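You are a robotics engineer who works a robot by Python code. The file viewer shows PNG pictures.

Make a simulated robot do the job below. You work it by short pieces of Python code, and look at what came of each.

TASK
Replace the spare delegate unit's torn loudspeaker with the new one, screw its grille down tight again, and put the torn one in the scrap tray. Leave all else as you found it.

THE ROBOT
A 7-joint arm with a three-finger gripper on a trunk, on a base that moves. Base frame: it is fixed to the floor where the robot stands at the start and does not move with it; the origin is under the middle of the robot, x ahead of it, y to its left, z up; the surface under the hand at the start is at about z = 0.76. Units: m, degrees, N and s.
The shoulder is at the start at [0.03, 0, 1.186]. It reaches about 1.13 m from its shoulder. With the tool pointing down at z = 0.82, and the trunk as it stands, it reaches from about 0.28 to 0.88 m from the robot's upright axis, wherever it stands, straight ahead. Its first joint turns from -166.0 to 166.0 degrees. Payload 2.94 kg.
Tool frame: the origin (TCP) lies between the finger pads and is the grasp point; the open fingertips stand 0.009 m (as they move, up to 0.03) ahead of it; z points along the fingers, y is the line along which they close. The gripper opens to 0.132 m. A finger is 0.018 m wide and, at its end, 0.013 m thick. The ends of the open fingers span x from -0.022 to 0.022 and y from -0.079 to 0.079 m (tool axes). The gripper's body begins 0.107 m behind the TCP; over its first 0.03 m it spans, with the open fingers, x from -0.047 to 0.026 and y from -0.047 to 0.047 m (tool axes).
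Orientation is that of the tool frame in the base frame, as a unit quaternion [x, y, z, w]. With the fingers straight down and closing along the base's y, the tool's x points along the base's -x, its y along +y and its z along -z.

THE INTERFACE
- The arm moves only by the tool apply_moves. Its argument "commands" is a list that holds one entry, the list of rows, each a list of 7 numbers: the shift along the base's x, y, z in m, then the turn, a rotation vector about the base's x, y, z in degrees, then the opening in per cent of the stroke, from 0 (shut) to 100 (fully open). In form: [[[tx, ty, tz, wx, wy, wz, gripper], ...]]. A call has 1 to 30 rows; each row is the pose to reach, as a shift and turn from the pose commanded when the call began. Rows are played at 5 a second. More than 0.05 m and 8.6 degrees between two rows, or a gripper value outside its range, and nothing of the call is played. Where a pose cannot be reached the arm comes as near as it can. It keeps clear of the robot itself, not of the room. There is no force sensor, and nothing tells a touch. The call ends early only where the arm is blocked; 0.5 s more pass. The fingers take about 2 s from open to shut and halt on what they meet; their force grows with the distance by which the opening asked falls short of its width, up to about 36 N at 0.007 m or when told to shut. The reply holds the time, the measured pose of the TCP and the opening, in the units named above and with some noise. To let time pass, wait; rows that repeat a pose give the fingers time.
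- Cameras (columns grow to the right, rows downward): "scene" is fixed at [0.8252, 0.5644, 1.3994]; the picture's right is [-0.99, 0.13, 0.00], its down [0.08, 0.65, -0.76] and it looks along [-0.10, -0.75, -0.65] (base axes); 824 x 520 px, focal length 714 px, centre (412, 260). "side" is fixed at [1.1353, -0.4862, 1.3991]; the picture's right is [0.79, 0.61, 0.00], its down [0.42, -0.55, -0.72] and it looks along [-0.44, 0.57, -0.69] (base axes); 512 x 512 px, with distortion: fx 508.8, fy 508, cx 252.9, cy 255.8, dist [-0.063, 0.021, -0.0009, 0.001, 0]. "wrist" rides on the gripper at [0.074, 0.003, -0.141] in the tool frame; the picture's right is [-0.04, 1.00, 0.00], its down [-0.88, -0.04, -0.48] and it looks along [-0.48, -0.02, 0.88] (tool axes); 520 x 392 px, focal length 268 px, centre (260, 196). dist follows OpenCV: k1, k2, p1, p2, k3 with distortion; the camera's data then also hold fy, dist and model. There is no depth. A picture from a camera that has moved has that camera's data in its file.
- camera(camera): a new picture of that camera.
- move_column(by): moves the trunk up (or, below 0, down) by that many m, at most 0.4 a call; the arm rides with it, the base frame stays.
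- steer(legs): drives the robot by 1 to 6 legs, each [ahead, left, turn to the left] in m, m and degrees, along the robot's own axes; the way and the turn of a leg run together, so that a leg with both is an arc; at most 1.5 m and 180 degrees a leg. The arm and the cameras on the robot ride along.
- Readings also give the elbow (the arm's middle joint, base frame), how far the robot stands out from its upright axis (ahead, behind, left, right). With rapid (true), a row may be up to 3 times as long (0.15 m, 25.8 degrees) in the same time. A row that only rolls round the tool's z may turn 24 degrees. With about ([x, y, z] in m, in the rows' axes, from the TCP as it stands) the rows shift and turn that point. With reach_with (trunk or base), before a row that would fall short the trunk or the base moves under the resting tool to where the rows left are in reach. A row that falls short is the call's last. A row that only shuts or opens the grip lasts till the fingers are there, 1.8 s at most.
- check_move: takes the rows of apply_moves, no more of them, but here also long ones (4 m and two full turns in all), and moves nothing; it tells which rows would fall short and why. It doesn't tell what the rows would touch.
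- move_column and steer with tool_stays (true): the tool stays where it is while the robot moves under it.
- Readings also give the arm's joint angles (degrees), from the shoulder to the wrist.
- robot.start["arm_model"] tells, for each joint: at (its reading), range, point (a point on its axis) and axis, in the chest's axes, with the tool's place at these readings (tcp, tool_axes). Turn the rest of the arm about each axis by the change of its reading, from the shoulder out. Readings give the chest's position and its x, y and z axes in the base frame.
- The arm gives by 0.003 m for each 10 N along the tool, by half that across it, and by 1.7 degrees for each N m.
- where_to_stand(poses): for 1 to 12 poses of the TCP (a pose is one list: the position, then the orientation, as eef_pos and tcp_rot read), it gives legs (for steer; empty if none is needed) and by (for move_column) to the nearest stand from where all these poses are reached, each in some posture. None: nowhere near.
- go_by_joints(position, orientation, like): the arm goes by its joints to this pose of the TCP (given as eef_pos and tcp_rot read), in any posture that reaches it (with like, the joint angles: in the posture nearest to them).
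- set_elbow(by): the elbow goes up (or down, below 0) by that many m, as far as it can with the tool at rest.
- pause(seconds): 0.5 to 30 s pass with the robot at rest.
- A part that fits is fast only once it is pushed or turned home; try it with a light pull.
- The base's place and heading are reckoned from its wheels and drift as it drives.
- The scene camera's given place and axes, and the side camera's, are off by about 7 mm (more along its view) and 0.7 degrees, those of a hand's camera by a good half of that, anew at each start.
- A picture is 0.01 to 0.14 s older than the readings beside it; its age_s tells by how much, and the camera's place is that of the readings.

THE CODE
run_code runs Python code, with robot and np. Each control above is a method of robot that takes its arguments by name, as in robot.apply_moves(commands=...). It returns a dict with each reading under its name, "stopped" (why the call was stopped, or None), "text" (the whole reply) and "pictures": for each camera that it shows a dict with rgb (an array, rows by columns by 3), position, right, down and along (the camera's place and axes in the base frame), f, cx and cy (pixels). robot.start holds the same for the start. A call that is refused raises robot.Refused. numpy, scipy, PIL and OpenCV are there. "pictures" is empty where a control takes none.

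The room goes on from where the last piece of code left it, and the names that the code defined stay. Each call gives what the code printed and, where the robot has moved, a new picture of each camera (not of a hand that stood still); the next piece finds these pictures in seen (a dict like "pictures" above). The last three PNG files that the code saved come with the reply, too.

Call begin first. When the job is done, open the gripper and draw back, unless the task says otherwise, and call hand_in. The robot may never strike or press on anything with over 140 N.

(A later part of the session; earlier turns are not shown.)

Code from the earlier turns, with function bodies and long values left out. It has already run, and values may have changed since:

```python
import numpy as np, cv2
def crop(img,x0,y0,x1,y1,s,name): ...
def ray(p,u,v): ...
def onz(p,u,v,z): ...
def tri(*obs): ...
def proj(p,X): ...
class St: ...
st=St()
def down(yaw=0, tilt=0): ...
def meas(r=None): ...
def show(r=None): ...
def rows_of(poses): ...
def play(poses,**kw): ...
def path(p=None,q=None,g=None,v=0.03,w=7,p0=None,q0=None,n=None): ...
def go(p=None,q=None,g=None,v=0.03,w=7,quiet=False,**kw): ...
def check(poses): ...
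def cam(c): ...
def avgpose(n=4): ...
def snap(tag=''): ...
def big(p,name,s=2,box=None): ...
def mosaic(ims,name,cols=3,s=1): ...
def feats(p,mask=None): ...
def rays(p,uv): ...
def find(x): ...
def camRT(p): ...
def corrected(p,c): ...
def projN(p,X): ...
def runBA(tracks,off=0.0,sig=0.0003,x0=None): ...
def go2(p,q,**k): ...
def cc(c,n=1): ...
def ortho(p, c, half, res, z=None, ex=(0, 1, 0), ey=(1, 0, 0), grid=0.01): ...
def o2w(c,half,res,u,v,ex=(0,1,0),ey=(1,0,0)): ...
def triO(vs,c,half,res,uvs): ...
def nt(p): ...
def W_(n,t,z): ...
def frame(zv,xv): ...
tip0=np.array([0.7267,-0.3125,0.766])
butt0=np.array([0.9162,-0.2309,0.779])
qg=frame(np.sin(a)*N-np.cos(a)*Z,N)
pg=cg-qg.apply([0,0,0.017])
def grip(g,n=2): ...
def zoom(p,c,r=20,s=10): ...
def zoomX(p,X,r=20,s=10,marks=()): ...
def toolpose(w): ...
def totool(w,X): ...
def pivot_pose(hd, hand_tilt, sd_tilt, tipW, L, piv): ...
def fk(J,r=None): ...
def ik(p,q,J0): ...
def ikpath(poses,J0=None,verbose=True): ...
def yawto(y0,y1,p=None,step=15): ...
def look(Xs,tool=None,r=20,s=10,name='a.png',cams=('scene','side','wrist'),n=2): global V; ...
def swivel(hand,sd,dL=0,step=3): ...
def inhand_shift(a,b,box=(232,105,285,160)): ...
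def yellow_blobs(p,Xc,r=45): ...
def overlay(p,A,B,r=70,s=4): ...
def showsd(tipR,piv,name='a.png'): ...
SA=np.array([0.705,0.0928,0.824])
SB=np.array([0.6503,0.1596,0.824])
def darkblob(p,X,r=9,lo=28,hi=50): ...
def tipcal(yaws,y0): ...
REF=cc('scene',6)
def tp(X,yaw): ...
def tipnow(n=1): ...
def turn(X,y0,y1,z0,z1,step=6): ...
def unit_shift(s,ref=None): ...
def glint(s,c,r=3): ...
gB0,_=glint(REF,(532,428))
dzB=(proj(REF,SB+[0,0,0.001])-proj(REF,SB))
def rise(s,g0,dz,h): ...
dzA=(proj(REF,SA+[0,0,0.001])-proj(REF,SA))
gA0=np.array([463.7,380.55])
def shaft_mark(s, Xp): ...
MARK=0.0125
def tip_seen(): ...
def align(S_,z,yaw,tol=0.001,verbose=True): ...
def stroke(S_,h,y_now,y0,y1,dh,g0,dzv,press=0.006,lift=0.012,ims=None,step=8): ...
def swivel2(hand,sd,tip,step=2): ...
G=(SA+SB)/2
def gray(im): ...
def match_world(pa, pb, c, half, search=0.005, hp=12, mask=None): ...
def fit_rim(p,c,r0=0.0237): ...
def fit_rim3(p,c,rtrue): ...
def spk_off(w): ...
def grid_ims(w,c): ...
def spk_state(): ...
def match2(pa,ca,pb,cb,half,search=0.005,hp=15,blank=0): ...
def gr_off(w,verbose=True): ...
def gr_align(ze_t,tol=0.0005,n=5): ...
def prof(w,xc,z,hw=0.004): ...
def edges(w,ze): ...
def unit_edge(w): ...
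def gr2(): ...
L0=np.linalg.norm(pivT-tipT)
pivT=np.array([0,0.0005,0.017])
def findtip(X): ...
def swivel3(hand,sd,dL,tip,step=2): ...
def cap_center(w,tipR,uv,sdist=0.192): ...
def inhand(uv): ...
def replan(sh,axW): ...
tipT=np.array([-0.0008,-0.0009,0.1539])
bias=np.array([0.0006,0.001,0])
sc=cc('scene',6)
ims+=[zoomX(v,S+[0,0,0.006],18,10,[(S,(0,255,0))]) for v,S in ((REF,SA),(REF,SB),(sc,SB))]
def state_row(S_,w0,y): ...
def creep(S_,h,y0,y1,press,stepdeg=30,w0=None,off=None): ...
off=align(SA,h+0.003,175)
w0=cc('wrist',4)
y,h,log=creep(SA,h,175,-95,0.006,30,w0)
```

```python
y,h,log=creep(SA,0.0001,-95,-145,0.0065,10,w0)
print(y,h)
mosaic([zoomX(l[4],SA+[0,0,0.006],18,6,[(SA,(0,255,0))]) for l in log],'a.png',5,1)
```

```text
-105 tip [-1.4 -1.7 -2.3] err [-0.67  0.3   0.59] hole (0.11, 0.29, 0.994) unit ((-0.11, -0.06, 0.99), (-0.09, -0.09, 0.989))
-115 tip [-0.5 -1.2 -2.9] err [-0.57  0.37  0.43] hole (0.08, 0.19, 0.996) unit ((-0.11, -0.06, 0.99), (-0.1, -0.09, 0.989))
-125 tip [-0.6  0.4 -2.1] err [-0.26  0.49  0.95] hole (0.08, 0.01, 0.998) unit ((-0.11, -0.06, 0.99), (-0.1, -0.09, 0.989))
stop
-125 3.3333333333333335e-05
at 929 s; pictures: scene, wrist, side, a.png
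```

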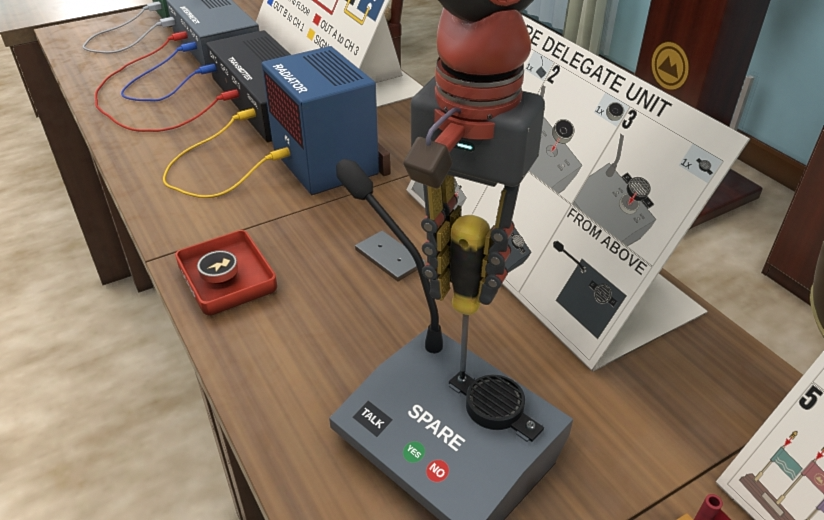

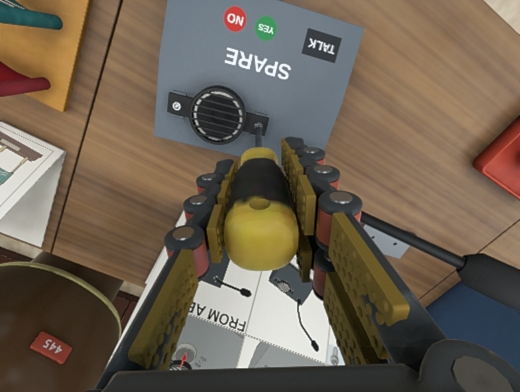

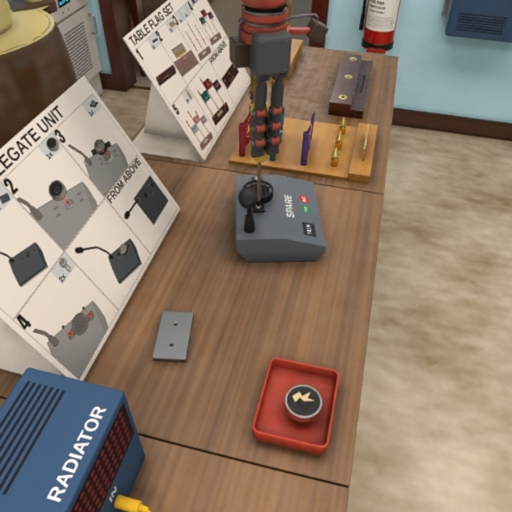

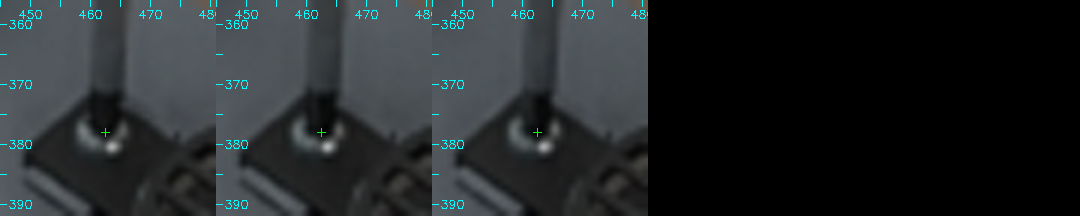

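```python
def avgerr(n=12):
    E=[];T=[]
    for i in range(n):
        t,e=tipnow(); E.append(e); T.append(t)
    return np.mean(T,0),np.mean(E,0),np.std(E,0)
t,e,sd_=avgerr(); print((t-SA)*1000,e,sd_)
r=robot.pause(seconds=0.5); print(r['text'])
```

```text
[-0.6145  0.3996 -2.1383] [-0.2636  0.4909  0.9512] [0. 0. 0.]
t: 929.1
eef_pos: [0.707, 0.0934, 0.9757]
tcp_rot: [0.884, 0.467, -0.006, 0.0]
opening: 0.0304
joint angles: [-7.9, 32.6, 26.4, 70.3, -0.2, 50.9, 132.4]
elbow: [0.3579, 0.0456, 1.4772]
trunk travel left (down, up): [-0.274, 0.266]
robot x, y, heading: [-0.0003, 0.0005, 0.2]
stands out: [0.774, 0.27, 0.277, 0.27]
chest position: [0.0062, 0.0024, 1.2094]
chest axes: [[1.0, 0.0, -0.005], [0.0, 1.0, -0.0015], [0.005, 0.0015, 1.0]]
at 929 s; pictures: scene, wrist, side
```

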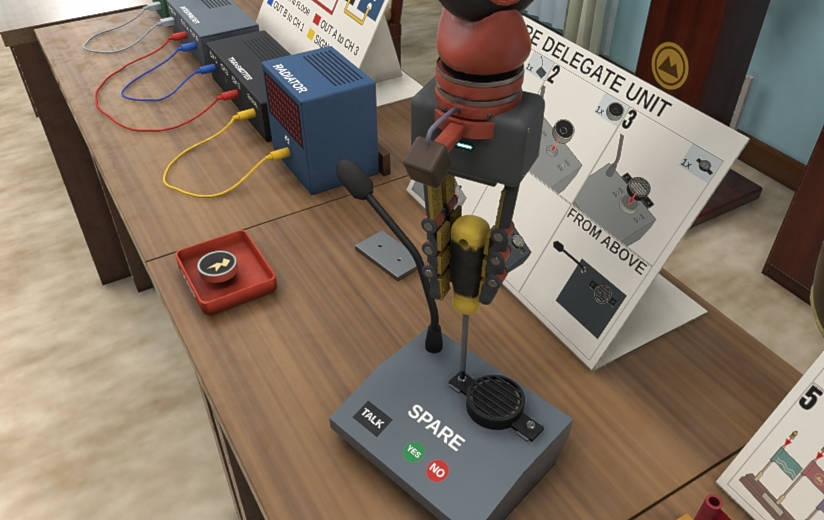

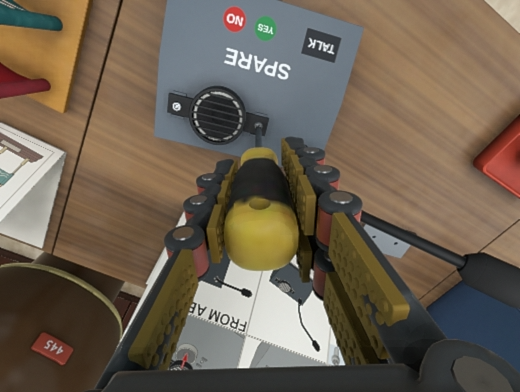

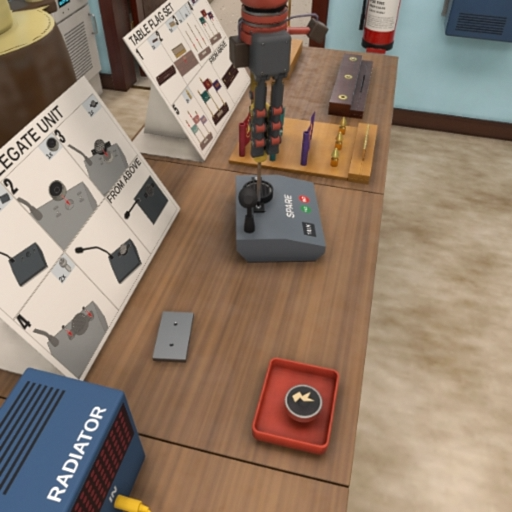

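```python
from scipy.spatial.transform import Rotation as Rr
def avgerr(n=5):
    E=[];T=[]
    for i in range(n):
        r=robot.pause(seconds=0.5); q=Rr.from_quat(r['tcp_rot']); p=np.array(r['eef_pos'])
        T.append(p+q.apply(tipT)); E.append(np.degrees((q*st.R.inv()).as_rotvec()))
    return np.mean(T,0),np.mean(E,0),np.std(E,0)
t,e,sd_=avgerr(); print((t-SA)*1000,e,sd_)
for y0_,y1_ in ((-125,-135),(-135,-145)):
    turn(SA+bias,y0_,y1_,-0.0065,-0.0065,3)
    t,e,sd_=avgerr(); print(y1_,((t-SA)*1000).round(1),e.round(2),sd_.round(2))
    row=state_row(SA,w0,y1_)
    if abs(e[2])>1.3 or abs(row[2][0])>1: break
```

```text
[-0.3407 -0.2573 -2.1832] [-0.2637  0.457   0.3132] [0.0564 0.0455 0.0619]
-135 [ 0.1  0.2 -2.2] [-0.24  0.4   0.68] [0.05 0.02 0.1 ]
-135 tip [-0.4 -0.1 -2.6] err [-0.32  0.38  0.44] hole (0.06, -0.53, 0.991) unit ((-0.13, -0.07, 0.988), (-0.12, -0.08, 0.985))
-145 [ 1.8  0.8 -2.2] [-0.44 -0.07  1.66] [0.04 0.06 0.05]
-145 tip [ 1.3  0.1 -2.4] err [-0.49 -0.1   1.54] hole (-1.79, 0.53, 0.982) unit ((-0.14, -0.12, 0.98), (-0.17, -0.11, 0.976))
at 939 s; pictures: scene, wrist, side
```

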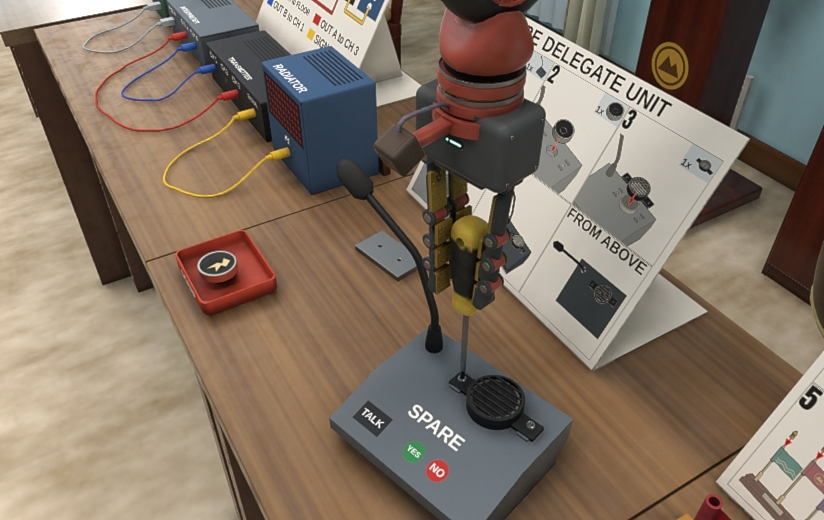

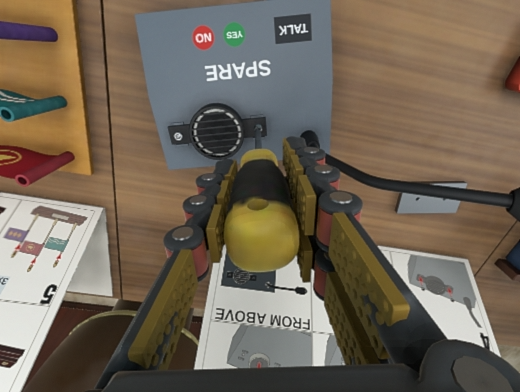

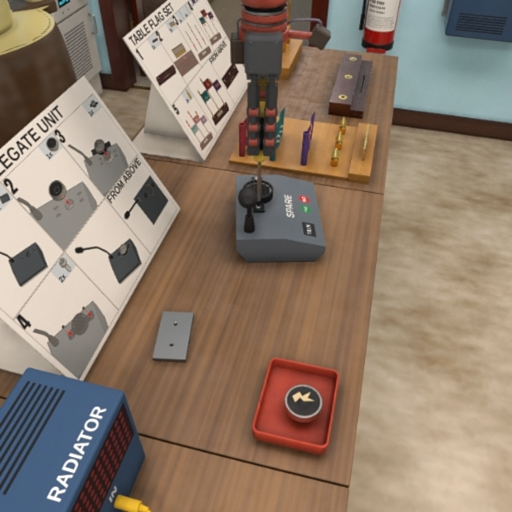

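```python
turn(SA+bias,-145,-141,-0.0065,-0.0065,2)
t,e,sd_=avgerr(3); print(((t-SA)*1000).round(1),e.round(2)); row=state_row(SA,w0,-141)
go(*tp(SA+bias+[0,0,0.012],-141),v=0.003,quiet=True)
t,e,sd_=avgerr(3); print(((t-SA)*1000).round(1),e.round(2)); row=state_row(SA,w0,-141)
sc=cc('scene',8); print(rise(sc,gA0,dzA,0))
mosaic([zoomX(v,SA+[0,0,0.006],18,12,[(SA,(0,255,0))]) for v in (REF,sc)],'a.png',2,1)
```

```text
[ 2.9  2.1 -2.6] [-0.22 -0.08  0.54]
-141 tip [ 1.5 -0.1 -2.3] err [-0.09  0.01  0.54] hole (-1.78, 0.57, 0.983) unit ((-0.16, -0.17, 0.972), (-0.21, -0.13, 0.968))
[ 0.   1.  12.4] [-0.11 -0.04  0.15]
-141 tip [ 0.7  1.1 11.3] err [-0.08  0.07  0.07] hole (-1.73, 0.49, 0.983) unit ((0.74, -0.93, 0.958), (0.06, -0.37, 0.938))
(np.float64(0.000856246154804052), array([ 1.28, -0.54]), np.float64(151.0))
at 945 s; pictures: scene, wrist, side, a.png
```

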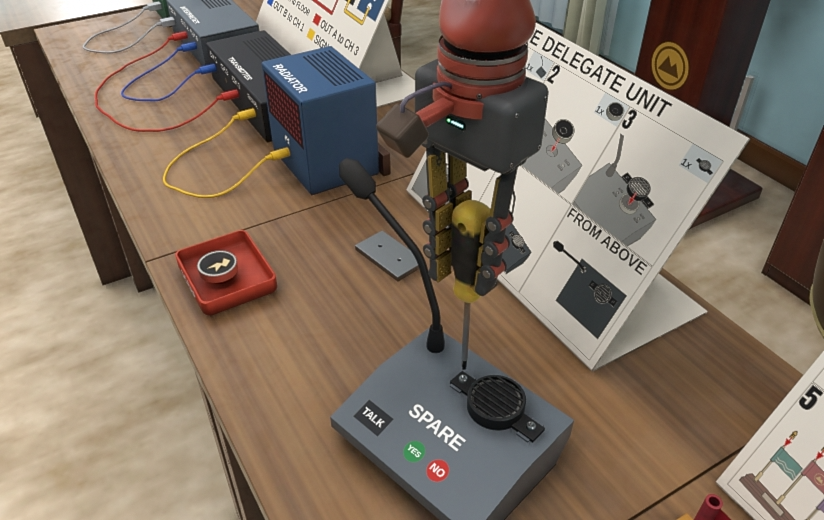

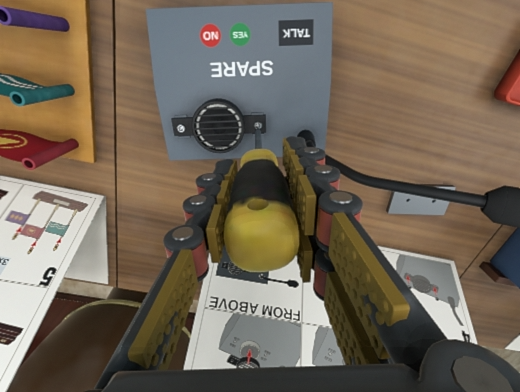

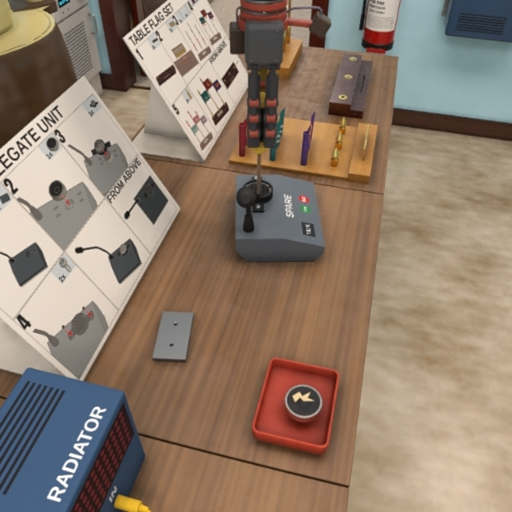

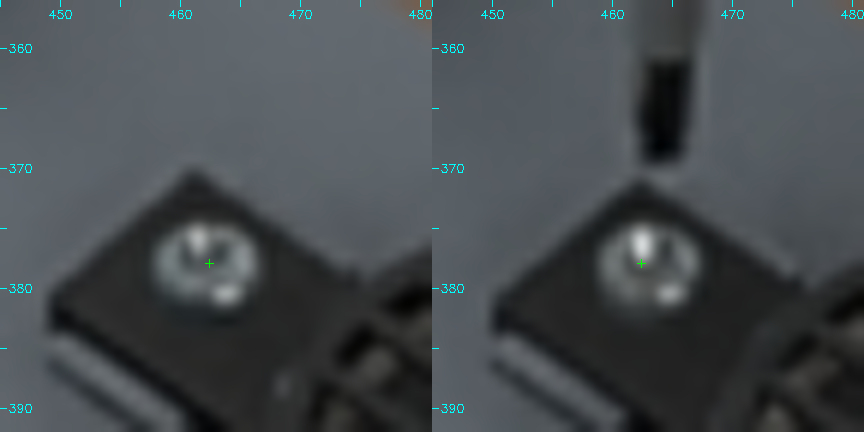

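```python
for nm,box in (('earA',(447,372,458,394)),('earB',(520,432,548,446)),('grille',(470,378,522,428)),('SPARE',(404,402,470,456)),('TALK',(352,398,396,440))):
    print(nm,inhand_shift(REF['rgb'],sc['rgb'],box))
go(*tp(SA+bias+[0,0,0.04],-141),v=0.01,quiet=True)
turn(SA+bias,-141,-95,0.04,0.04,12)
go(*tp(SB+bias+[0,0,0.04],-95),v=0.015,quiet=True)
sc=cc('scene',8); print(rise(sc,gB0,dzB,0.001))
mosaic([zoomX(v,SB+[0,0,0.006],18,12,[(SB,(0,255,0))]) for v in (REF,sc)],'a.png',2,1)
```

```text
earA (1.09, 0.07, 0.974)
earB (0.89, 0.97, 0.986)
grille (0.73, 0.96, 0.519)
SPARE (0.45, -0.31, 0.933)
TALK (0.74, -0.93, 0.958)
(np.float64(0.00022269763139608133), array([ 0.58, -0.14]), np.float64(171.0))
at 949 s; pictures: scene, wrist, side, a.png
```

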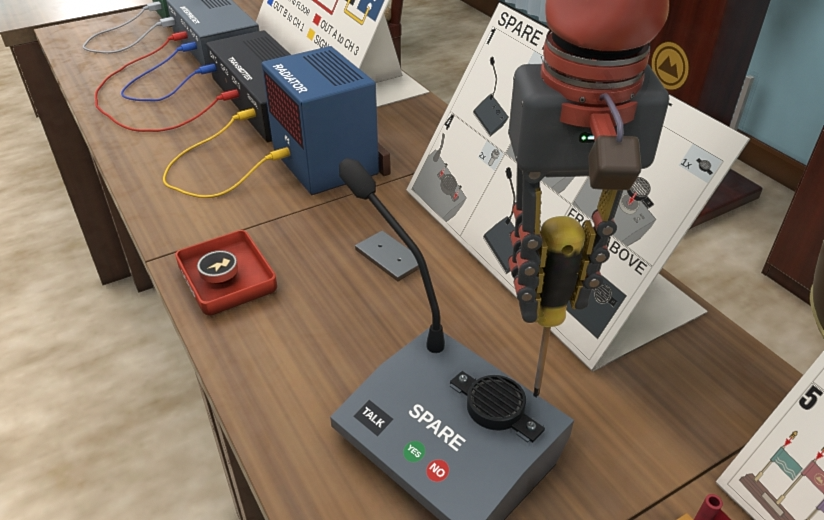

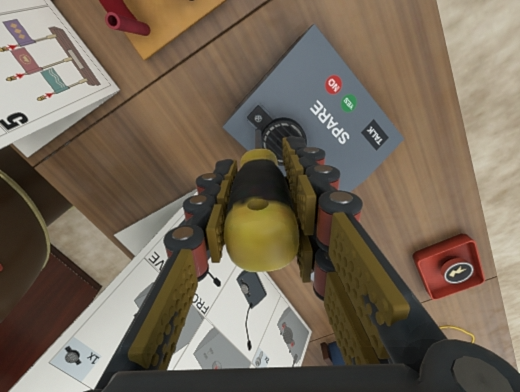

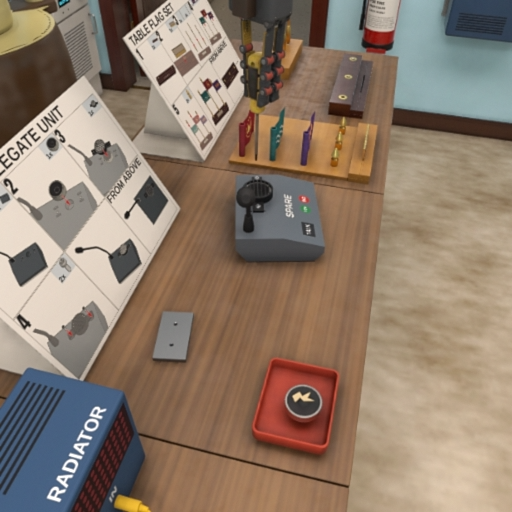

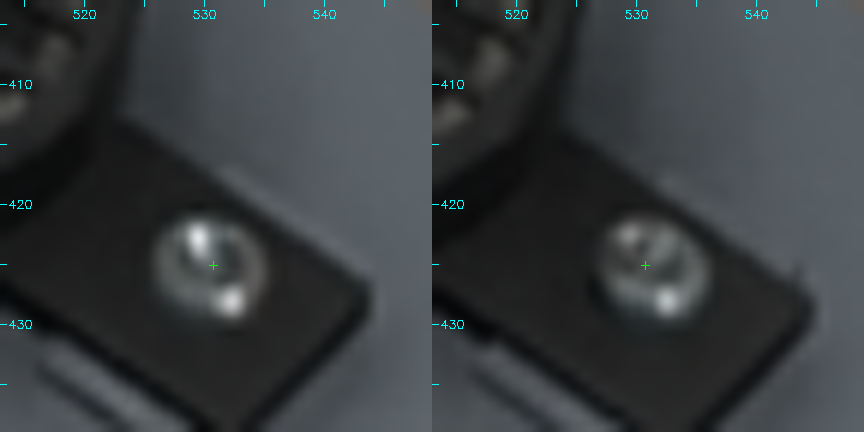

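```python
SB_old=SB.copy(); SA_old=SA.copy()
m=proj(sc,SB); m=np.ravel(m)[:2]
SB=onz(sc,m[0]+0.5,m[1]+0.55,SB[2]); print(SB-SB_old)
gB1=gB0+[0.5,0.55]
REF2=sc
go(*tp(SB+bias+[0,0,0.012],-95),v=0.01,quiet=True)
rows=[]; y=-95
for yn in (-95,-5,85,175):
    if yn!=y: turn(SB+bias,y,yn,0.012,0.012,15)
    y=yn
    t,e,_=avgerr(2)
    X,t_,wd,s=tip_seen()
    d=X-t; rows.append((yn,d)); print(yn,'seen-SB',((X-SB)*1000).round(1),'read-SB',((t-SB)*1000).round(1),wd,e.round(2))
```

```text
[-0.0003  0.0007  0.    ]
-95 seen-SB [ 0.2 -1.2 11.6] read-SB [-0.7  1.9 12.7] 5.2 [-0.07  0.25  0.06]
-5 seen-SB [ 4.7  0.  14.4] read-SB [ 1.7  0.8 13.8] 4.5 [ 0.01  0.23 -0.16]
85 seen-SB [ 2.5  2.4 13.4] read-SB [ 0.2  2.3 13.9] 5.3 [ 0.09  0.24 -0.11]
175 seen-SB [ 0.   1.5 13.5] read-SB [ 0.3  0.3 13.2] 5.1 [-0.22  0.12 -0.16]
at 959 s; pictures: scene, wrist, side
```

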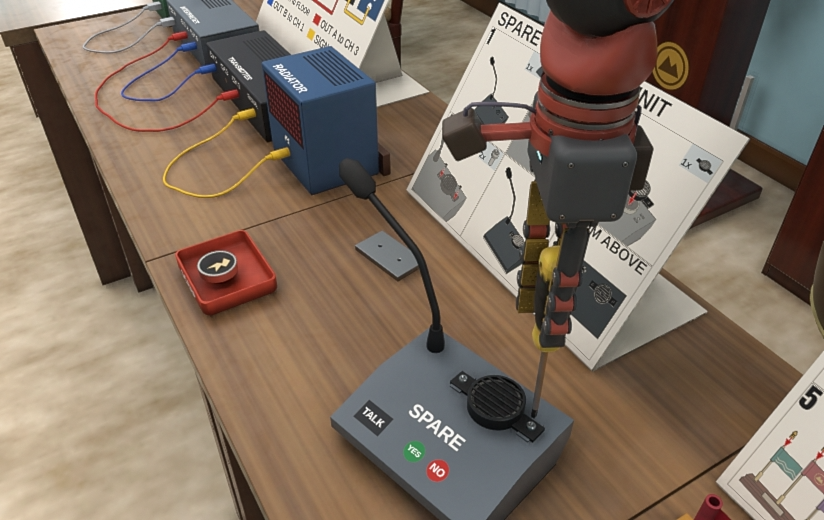

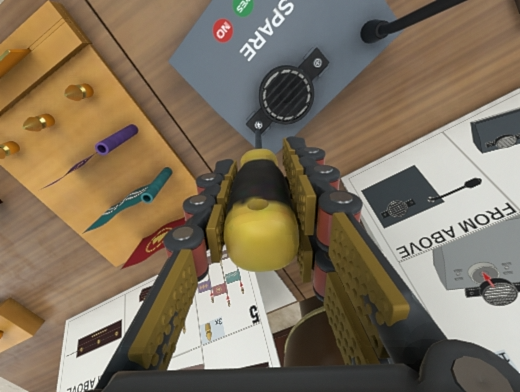

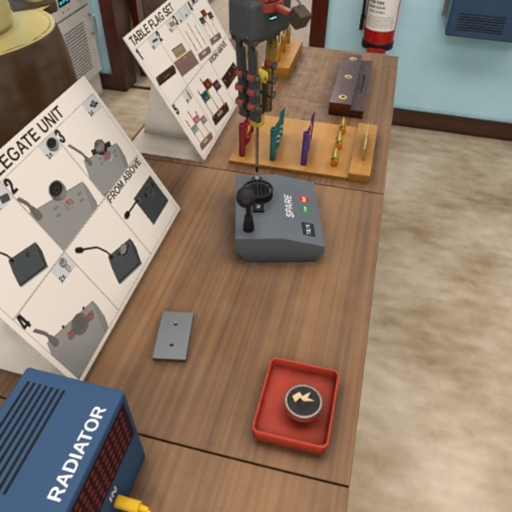

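```python
tipT_old=tipT.copy()
tipT=tipT+down(-5).inv().apply([0.00165,-0.0008,0]); print(tipT)
rows=[]; y=175
go(*tp(SB+bias+[0,0,0.010],175),v=0.004,quiet=True)
for yn in (175,85,-5,-95,-5,85,175):
    if yn!=y: turn(SB+bias,y,yn,0.010,0.010,12)
    y=yn
    t,e,_=avgerr(2)
    s=cc('scene',3); m,wd=shaft_mark(s,t+[0,0,MARK]); X=onz(s,*m,t[2]+MARK)-[0,0,MARK]
    rows.append((yn,X-SB,t-SB)); print(yn,'seen-SB',((X-SB)*1000).round(1),'read-SB',((t-SB)*1000).round(1),wd,e.round(2))
print(np.mean([r[1] for r in rows],0)*1000,np.mean([r[2] for r in rows],0)*1000)
```

```text
[-0.0025 -0.0016  0.1539]
175 seen-SB [ 1.6  0.1 10.6] read-SB [ 0.8  2.1 10.6] 5.5 [-0.22  0.12 -0.16]
85 seen-SB [ 1.6  1.5 10.8] read-SB [ 1.3  2.5 10.8] 5.2 [0.01 0.16 0.38]
-5 seen-SB [ 2.   1.3 10.2] read-SB [ 0.8  2.2 10.2] 5.6 [0.12 0.11 0.3 ]
-95 seen-SB [ 2.5 -1.2 10.2] read-SB [ 1.9 -0.2 10.2] 5.5 [-0.42 -0.23  0.14]
-5 seen-SB [ 1.8  1.2 10.6] read-SB [ 0.1  1.9 10.6] 5.3 [-0.23  0.01  0.41]
85 seen-SB [ 0.8  1.1 12.1] read-SB [ 0.5  2.3 12.1] 5.0 [-0.15  0.33 -0.27]
175 seen-SB [ 1.6 -0.5 11. ] read-SB [ 1.  -0.5 11. ] 5.5 [-0.1   0.35  0.13]
[ 1.7075  0.514  10.7947] [ 0.9038  1.469  10.7947]
at 978 s; pictures: scene, wrist, side
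```

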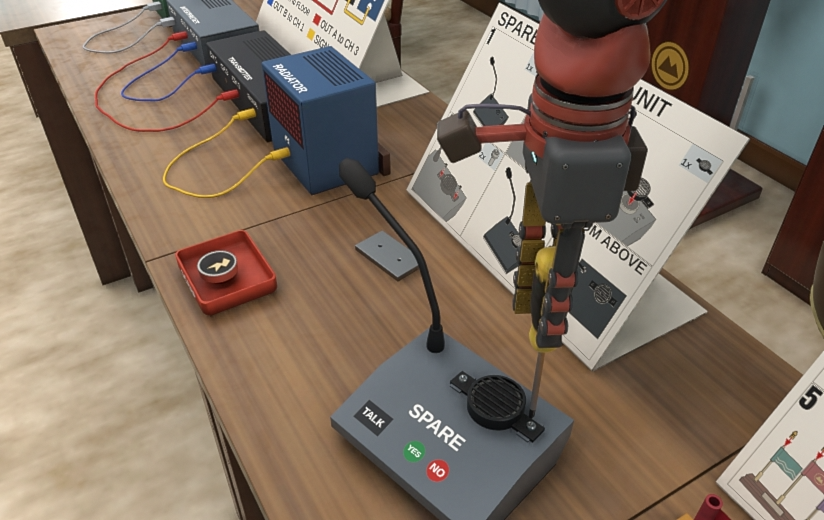

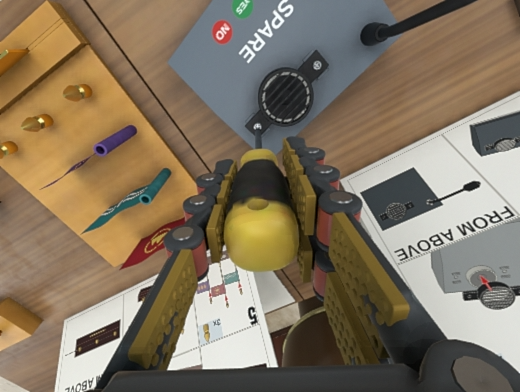

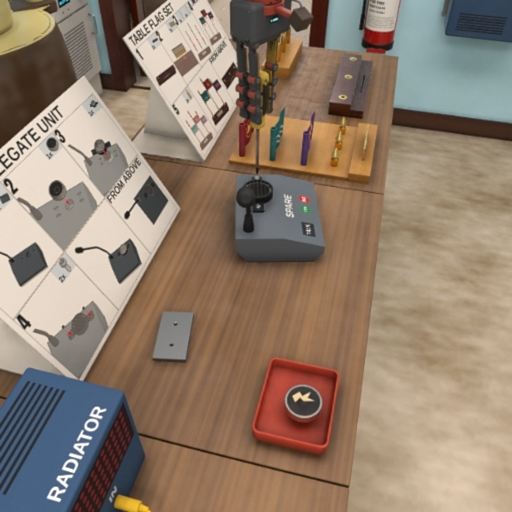

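```python
bias=np.array([-0.0004,0.0007,0]); REF_old=REF
ims=[]
r=stroke(SB,0.0010,175,173,-97,-0.0006,gB1,dzB,press=0.0058,ims=ims)
print(unit_shift(cc('scene',3),REF2))
mosaic(ims,'a.png',3,1)
```

```text
align [ 0.6 -0.7  6.2] read [-0.4 -1.6  6.2] 5.3
   align [0.5 0.8 6.3] read [-0.6  0.4  6.3] 5.6
in [-0.4 -0.7 -1.8] [-0.3  0.4  0.1] end [-1.8 -0.6 -1.7] [-0.4  0.3 -0.1] rise 0.15 (array([ 0.03, -0.1 ]), np.float64(204.0)) unit (0.74, -0.93, 0.957)
((-0.0, -0.0, 1.0), (-0.0, 0.0, 0.999))
at 990 s; pictures: scene, wrist, side, a.png
```

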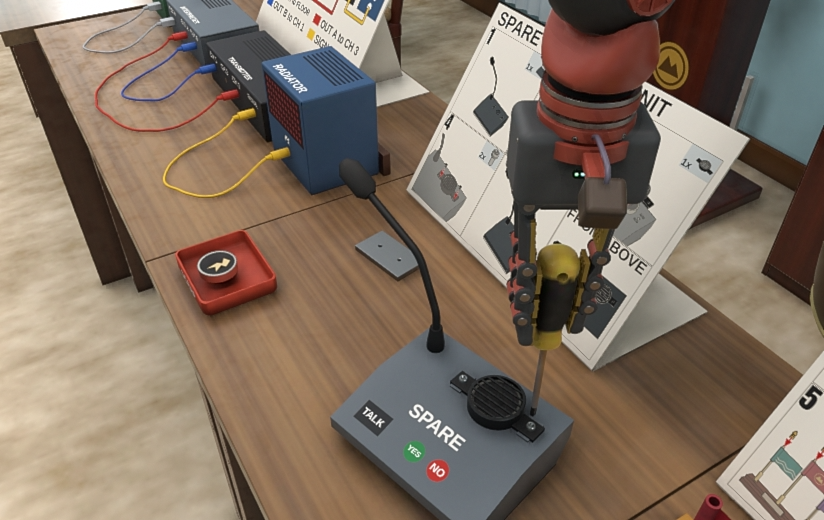

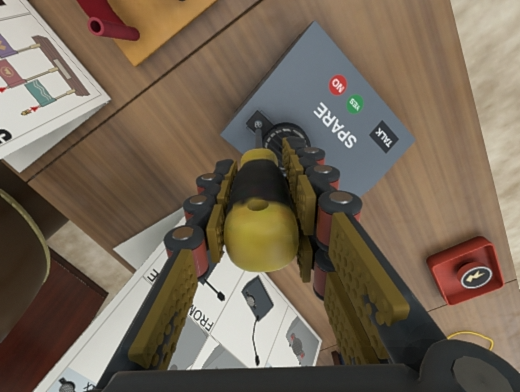

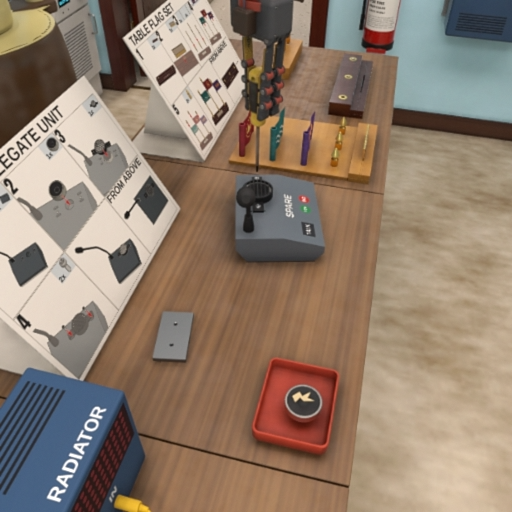

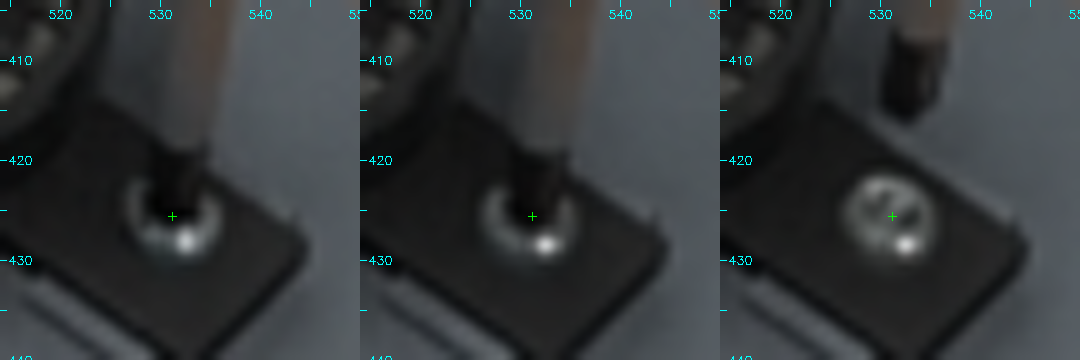

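```python
h=0.0003
turn(SB+bias,-97,173,h+0.012,h+0.012,20)
off=align(SB,h+0.003,173)
go(*tp(SB+off+[0,0,h-0.0063],173),v=0.003,quiet=True)
w0=cc('wrist',4); REF=REF2
row=state_row(SB,w0,173)
y=173
for yn in (155,140,134,129,124,100,70,50,44,39,34):
    turn(SB+bias,y,yn,-0.0063,-0.0063,4); y=yn
    t,e,sd_=avgerr(3); print(y,((t-SB)*1000).round(1),e.round(2),sd_.round(2))
    row=state_row(SB,w0,y)
    if abs(e[2])>1.0 or abs(row[2][0])>1 or abs(row[3][0][0])>0.6 or t[2]-SB[2]>-0.0005: print('stop'); break
mosaic([zoomX(row[4],SB+[0,0,0.006],18,10,[(SB,(0,255,0))])],'a.png',1,1)
```

```text
align [ 1.3 -0.3  3.2] read [-0.7  0.4  3.2] 4.9
173 tip [-1.1  1.5 -2.4] err [ 0.27  0.04 -0.02] hole (-0.01, 0.0, 1.0) unit ((-0.0, -0.0, 1.0), (-0.0, 0.0, 0.999))
155 [ 0.1  1.1 -2.9] [0.07 0.34 0.29] [0. 0. 0.]
155 tip [-1.  -0.1 -3. ] err [0.08 0.39 0.31] hole (-0.03, -0.15, 0.996) unit ((-0.01, 0.0, 1.0), (-0.0, 0.0, 0.999))
140 [-0.6  1.7 -3.3] [-0.21  0.44  0.23] [0. 0. 0.]
140 tip [ 0.7  0.4 -2.3] err [-0.17  0.27  0.13] hole (-0.16, -0.38, 0.986) unit ((-0.01, -0.0, 1.0), (-0.01, 0.01, 0.999))
134 [-0.5  1.  -3.1] [0.04 0.11 0.2 ] [0. 0. 0.]
134 tip [-0.3 -1.2 -2.9] err [-0.03  0.19  0.19] hole (-0.08, -0.56, 0.979) unit ((-0.02, -0.0, 1.0), (-0.01, 0.01, 0.999))
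129 [-0.8  0.6 -3.1] [-0.26  0.25  0.07] [0. 0. 0.]
129 tip [-0.5  0.5 -2.3] err [-0.1   0.26  0.09] hole (-0.1, -0.63, 0.975) unit ((-0.02, -0.0, 0.999), (-0.02, 0.01, 0.999))
124 [ 0.4  0.3 -2.6] [-0.3   0.16  0.56] [0. 0. 0.]
124 tip [-0.7 -0.1 -2. ] err [-0.2   0.24  0.34] hole (-0.25, -0.5, 0.973) unit ((-0.02, -0.0, 0.999), (-0.02, 0.01, 0.999))
100 [ 1.   1.7 -2.1] [-0.16 -0.01 -0.02] [0. 0. 0.]
100 tip [-0.8  0.3 -2.1] err [-0.17  0.12  0.06] hole (-0.32, -0.42, 0.952) unit ((-0.02, -0.0, 0.999), (-0.02, 0.01, 0.999))
70 [-0.   0.7 -1.8] [-0.28 -0.2   0.3 ] [0. 0. 0.]
70 tip [-0.2 -0.7 -3. ] err [-0.18 -0.19  0.28] hole (-0.38, -0.33, 0.921) unit ((-0.02, -0.0, 0.999), (-0.02, 0.01, 0.999))
50 [ 0.3  0.3 -1.8] [-0.25 -0.28  0.05] [0.02 0.05 0.  ]
50 tip [ 0.5  0.7 -2.5] err [-0.18 -0.25  0.1 ] hole (-0.38, -0.23, 0.911) unit ((-0.02, -0.0, 1.0), (-0.02, 0.01, 0.998))
44 [ 0.5  0.7 -1.8] [ 0.09 -0.21  0.17] [0.   0.   0.02]
44 tip [ 0.1 -0.1 -1.8] err [ 0.09 -0.07  0.27] hole (-0.34, -0.21, 0.899) unit ((-0.02, -0.0, 1.0), (-0.02, 0.01, 0.998))
39 [ 2.1 -0.1 -2.2] [-0.27 -0.38  0.26] [0.03 0.07 0.  ]
39 tip [-0.  -1.  -2.8] err [-0.22 -0.33  0.17] hole (-0.33, -0.25, 0.894) unit ((-0.01, -0.0, 1.0), (-0.02, 0.01, 0.998))
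34 [-0.2  1.3 -2.1] [-0.28 -0.01  0.12] [0.12 0.02 0.05]
34 tip [ 1.  -1.1 -3.3] err [-0.15 -0.01  0.14] hole (-0.25, -0.21, 0.894) unit ((-0.02, -0.0, 1.0), (-0.02, 0.01, 0.998))
at 1024 s; pictures: scene, wrist, side, a.png
```

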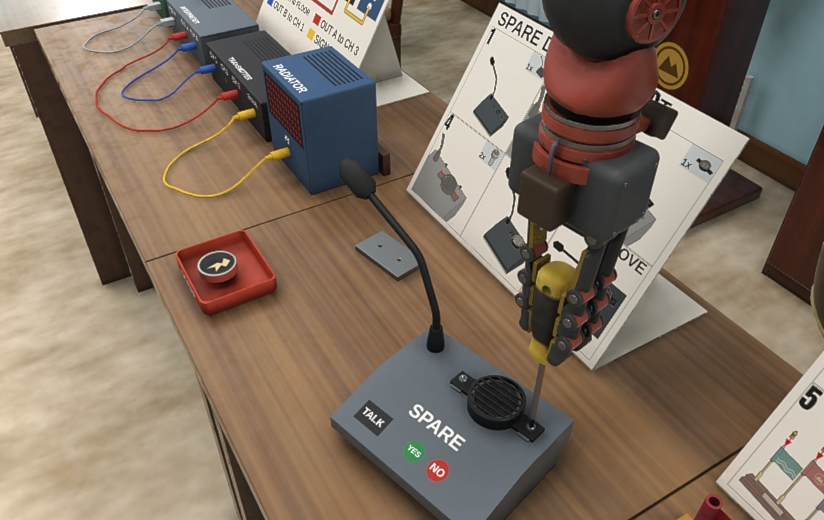

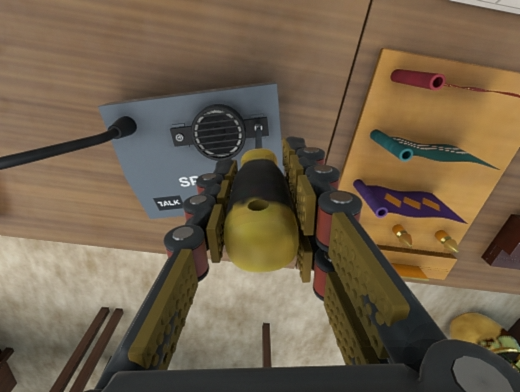

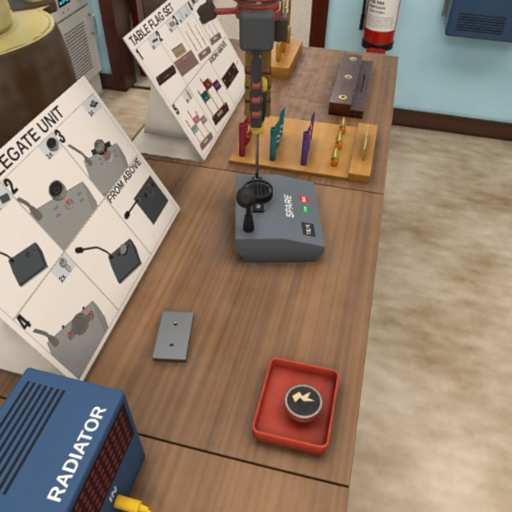

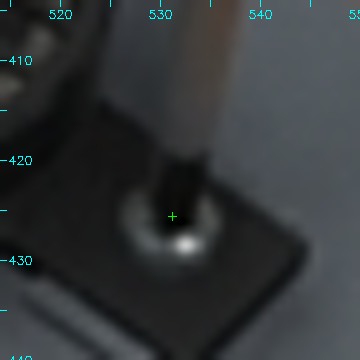

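```python
for yn in (15,-5,-25,-40,-46,-51,-56,-70,-90,-110,-125,-131,-136,-141,-146):
    turn(SB+bias,y,yn,-0.0063,-0.0063,4); y=yn
    t,e,sd_=avgerr(1); print(y,((t-SB)*1000).round(1),e.round(2))
    row=state_row(SB,w0,y)
    if abs(e[2])>1.0 or abs(row[2][0])>1 or abs(row[3][0][0])>0.6 or t[2]-SB[2]>-0.0005: print('stop'); break
mosaic([zoomX(row[4],SB+[0,0,0.006],18,10,[(SB,(0,255,0))])],'a.png',1,1)
```

```text
15 [ 0.  -0.  -1.7] [-0.21 -0.14  0.17]
15 tip [-0.3 -0.2 -2.8] err [-0.27 -0.24  0.27] hole (-0.12, -0.28, 0.884) unit ((-0.01, -0.0, 1.0), (-0.02, 0.01, 0.998))
-5 [-0.2 -0.5 -1.7] [-0.24 -0.22  0.41]
-5 tip [-0.5 -0.  -2.9] err [-0.11 -0.23  0.58] hole (-0.06, -0.21, 0.93) unit ((-0.01, -0.01, 1.0), (-0.03, 0.01, 0.998))
-25 [-0.9 -0.1 -2.2] [-0.42  0.21  0.29]
-25 tip [ 0.6 -1.4 -3. ] err [-0.45  0.19  0.36] hole (-0.03, -0.26, 0.929) unit ((-0.02, -0.01, 1.0), (-0.03, 0.02, 0.998))
-40 [-0.6  0.8 -2.3] [-0.75  0.27  0.59]
-40 tip [ 1.3 -0.2 -2.3] err [-0.71  0.17  0.64] hole (-0.01, -0.28, 0.939) unit ((-0.02, -0.01, 1.0), (-0.03, 0.01, 0.997))
-46 [-0.5  1.1 -2.3] [-0.48  0.33  0.46]
-46 tip [ 0.6 -1.3 -1.3] err [-0.53  0.3   0.57] hole (0.01, -0.24, 0.95) unit ((-0.02, -0.01, 0.999), (-0.04, 0.02, 0.997))
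-51 [-1.   0.1 -2.5] [-0.67  0.45  0.43]
-51 tip [ 0.7 -1.2 -3.4] err [-0.56  0.41  0.43] hole (0.05, -0.28, 0.941) unit ((-0.02, -0.01, 0.999), (-0.04, 0.02, 0.997))
-56 [-0.9  0.6 -2.6] [-0.51  0.27  0.46]
-56 tip [-0.1  0.1 -2.5] err [-0.44  0.23  0.31] hole (0.1, -0.26, 0.946) unit ((-0.02, -0.01, 0.999), (-0.04, 0.02, 0.997))
-70 [-1.   0.2 -2.6] [-0.44  0.17  0.78]
-70 tip [-0.1 -1.3 -3.1] err [-0.34  0.13  0.67] hole (0.1, -0.26, 0.955) unit ((-0.02, -0.02, 0.999), (-0.05, 0.02, 0.996))
-90 [-1.   1.5 -2.5] [-0.24  0.24  0.73]
-90 tip [ 0.3 -0.9 -1.6] err [-0.24  0.18  0.48] hole (0.23, -0.21, 0.978) unit ((-0.03, -0.02, 0.999), (-0.06, 0.02, 0.995))
-110 [-1.1  1.2 -2.5] [-0.39  0.15  0.78]
-110 tip [-0.5 -2.2 -2.6] err [-0.32  0.15  0.6 ] hole (0.38, -0.08, 0.993) unit ((-0.03, -0.03, 0.999), (-0.06, 0.02, 0.995))
-125 [ 0.1  1.4 -2.3] [-0.16  0.31  0.69]
-125 tip [-0.3 -0.3 -1.5] err [-0.23  0.39  0.59] hole (0.32, -0.15, 0.995) unit ((-0.03, -0.03, 0.999), (-0.06, 0.02, 0.995))
-131 [-0.4  1.1 -2.7] [0.02 0.51 0.65]
-131 tip [-0.5 -0.3 -1.8] err [-0.09  0.47  0.56] hole (0.38, -0.22, 0.994) unit ((-0.03, -0.04, 0.998), (-0.07, 0.02, 0.994))
-136 [ 0.1  1.2 -2. ] [-0.15  0.06  2.05]
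-136 tip [ 0.1 -0.3 -1.9] err [-0.12  0.29  2.08] hole (-0.31, 0.91, 0.991) unit ((0.09, -0.69, 0.953), (-0.38, -0.34, 0.914))
stop
at 1045 s; pictures: scene, wrist, side, a.png
```

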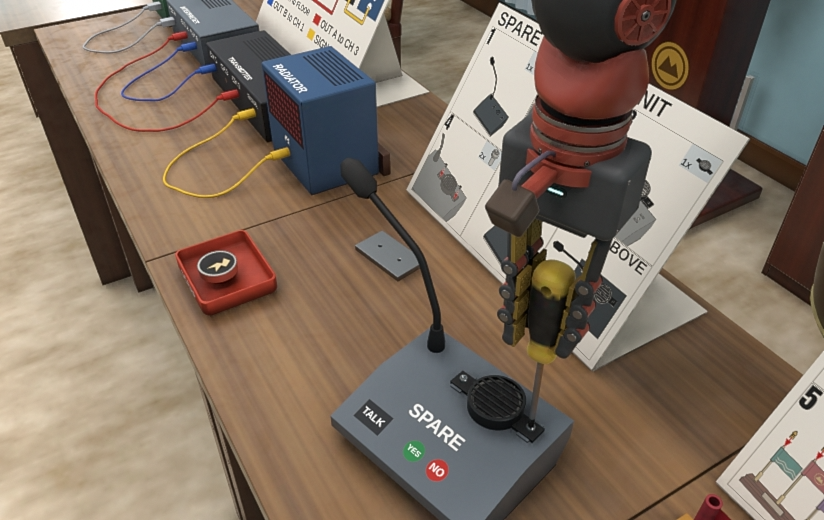

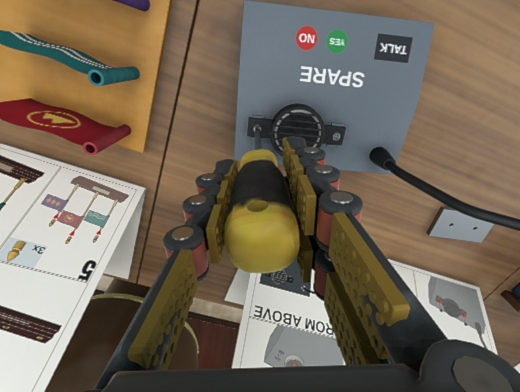

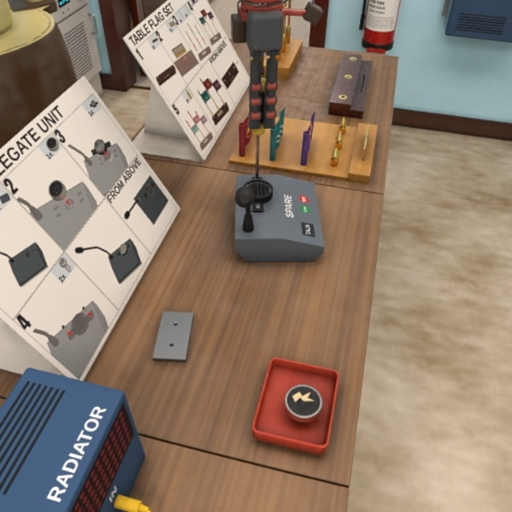

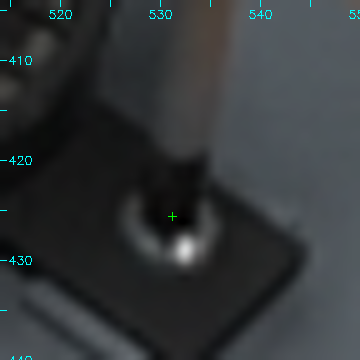

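```python
turn(SB+bias,-136,-134.2,-0.0063,-0.0063,2)
t,e,sd_=avgerr(1); print(((t-SB)*1000).round(1),e.round(2))
go(*tp(SB+bias+[0,0,0.012],-134.2),v=0.003,quiet=True)
go(*tp(SB+bias+[0,0,0.07],-134.2),v=0.015,quiet=True)
sc=cc('scene',8); print(unit_shift(sc,REF_old))
wv=cc('wrist',4)
mosaic([zoomX(v,S+[0,0,0.006],18,12,[(S,(0,255,0))]) for S in (SA,SB) for v in (REF_old,sc)],'a.png',2,1)
mosaic([zoomX(v,G,60,5) for v in (REF_old,sc)],'b.png',2,1)
```

```text
[ 0.1  1.3 -2. ] [-0.21 -0.09  0.46]
((0.66, -1.35, 0.912), (-0.93, 0.11, 0.918))
at 1049 s; pictures: scene, wrist, side, a.png, b.png
```

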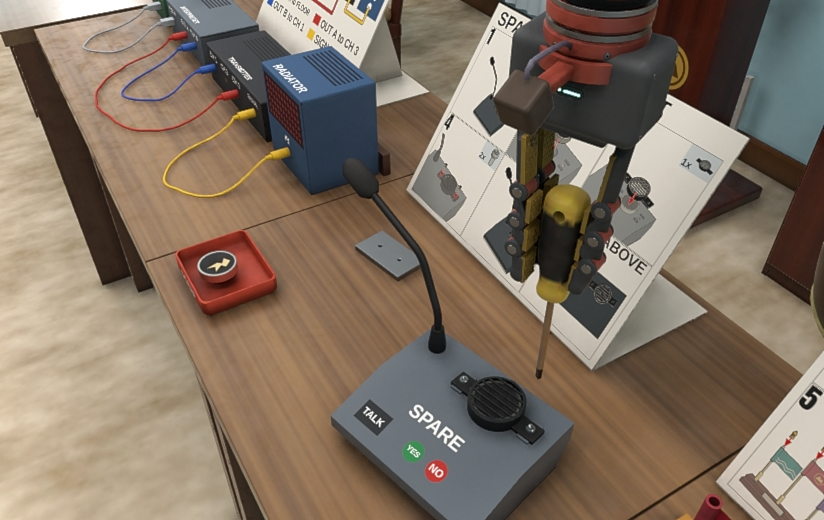

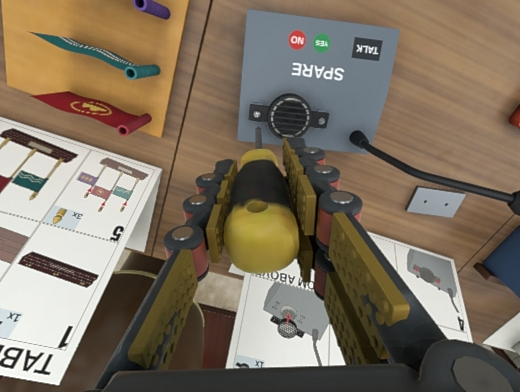

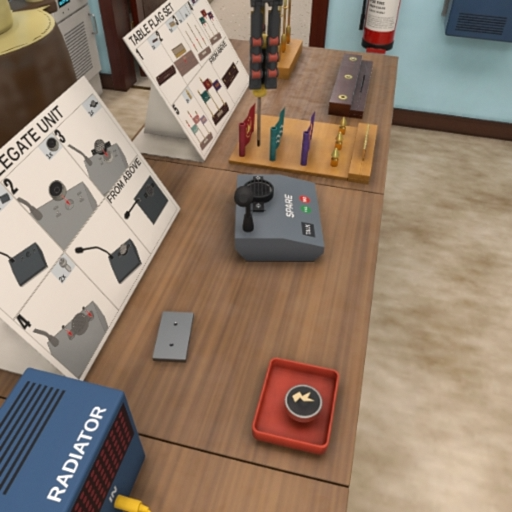

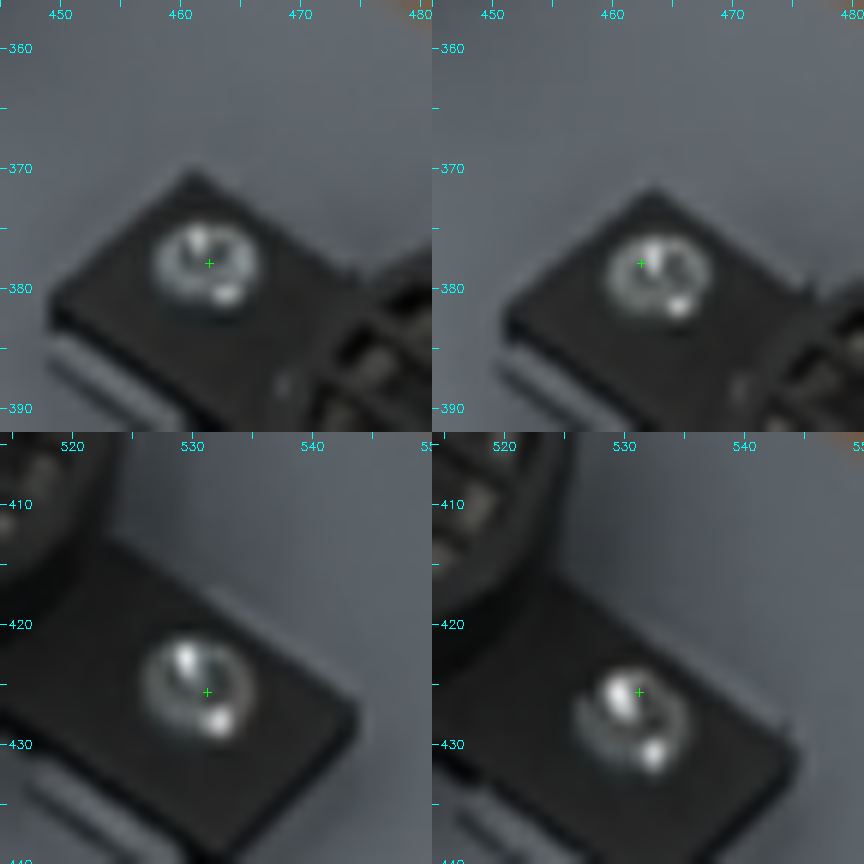

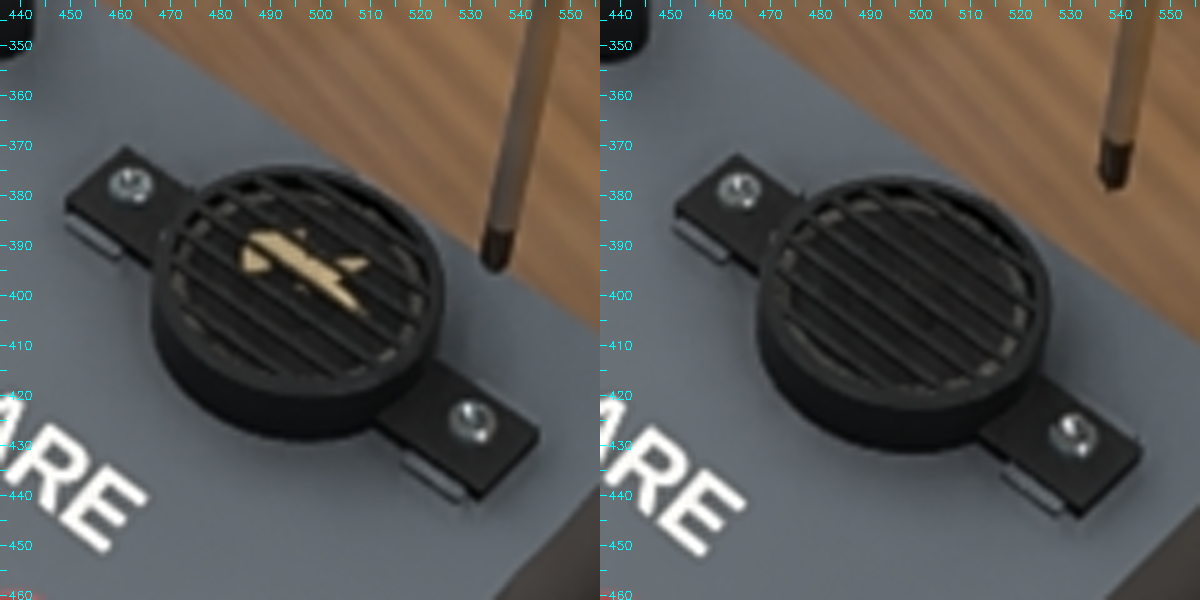

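```python
print(tip0,butt0,nt(tip0),nt(butt0),L0,pivT,pg,qg.as_quat())
p=st.p.copy(); p[2]=1.2
go(p,st.R,v=0.03)
```

```text
[ 0.7267 -0.3125  0.766 ] [ 0.9162 -0.2309  0.779 ] [ 0.5478 -0.5706  0.766 ] [ 0.7541 -0.5692  0.779 ] 0.16797135082166392 [0.     0.0005 0.017 ] [ 0.8772 -0.2477  0.7931] [ 0.9738  0.1972  0.111  -0.0225]
t 1050.2 p [0.6546 0.1647 1.2042] err mm [2.1 3.  4.2] rot err [-0.15  0.06  0.1 ] open 0.0311 J [-14.7, 18.1, 18.8, 72.9, -0.1, 70.1, 148.8] stop None
at 1050 s; pictures: scene, wrist, side
```

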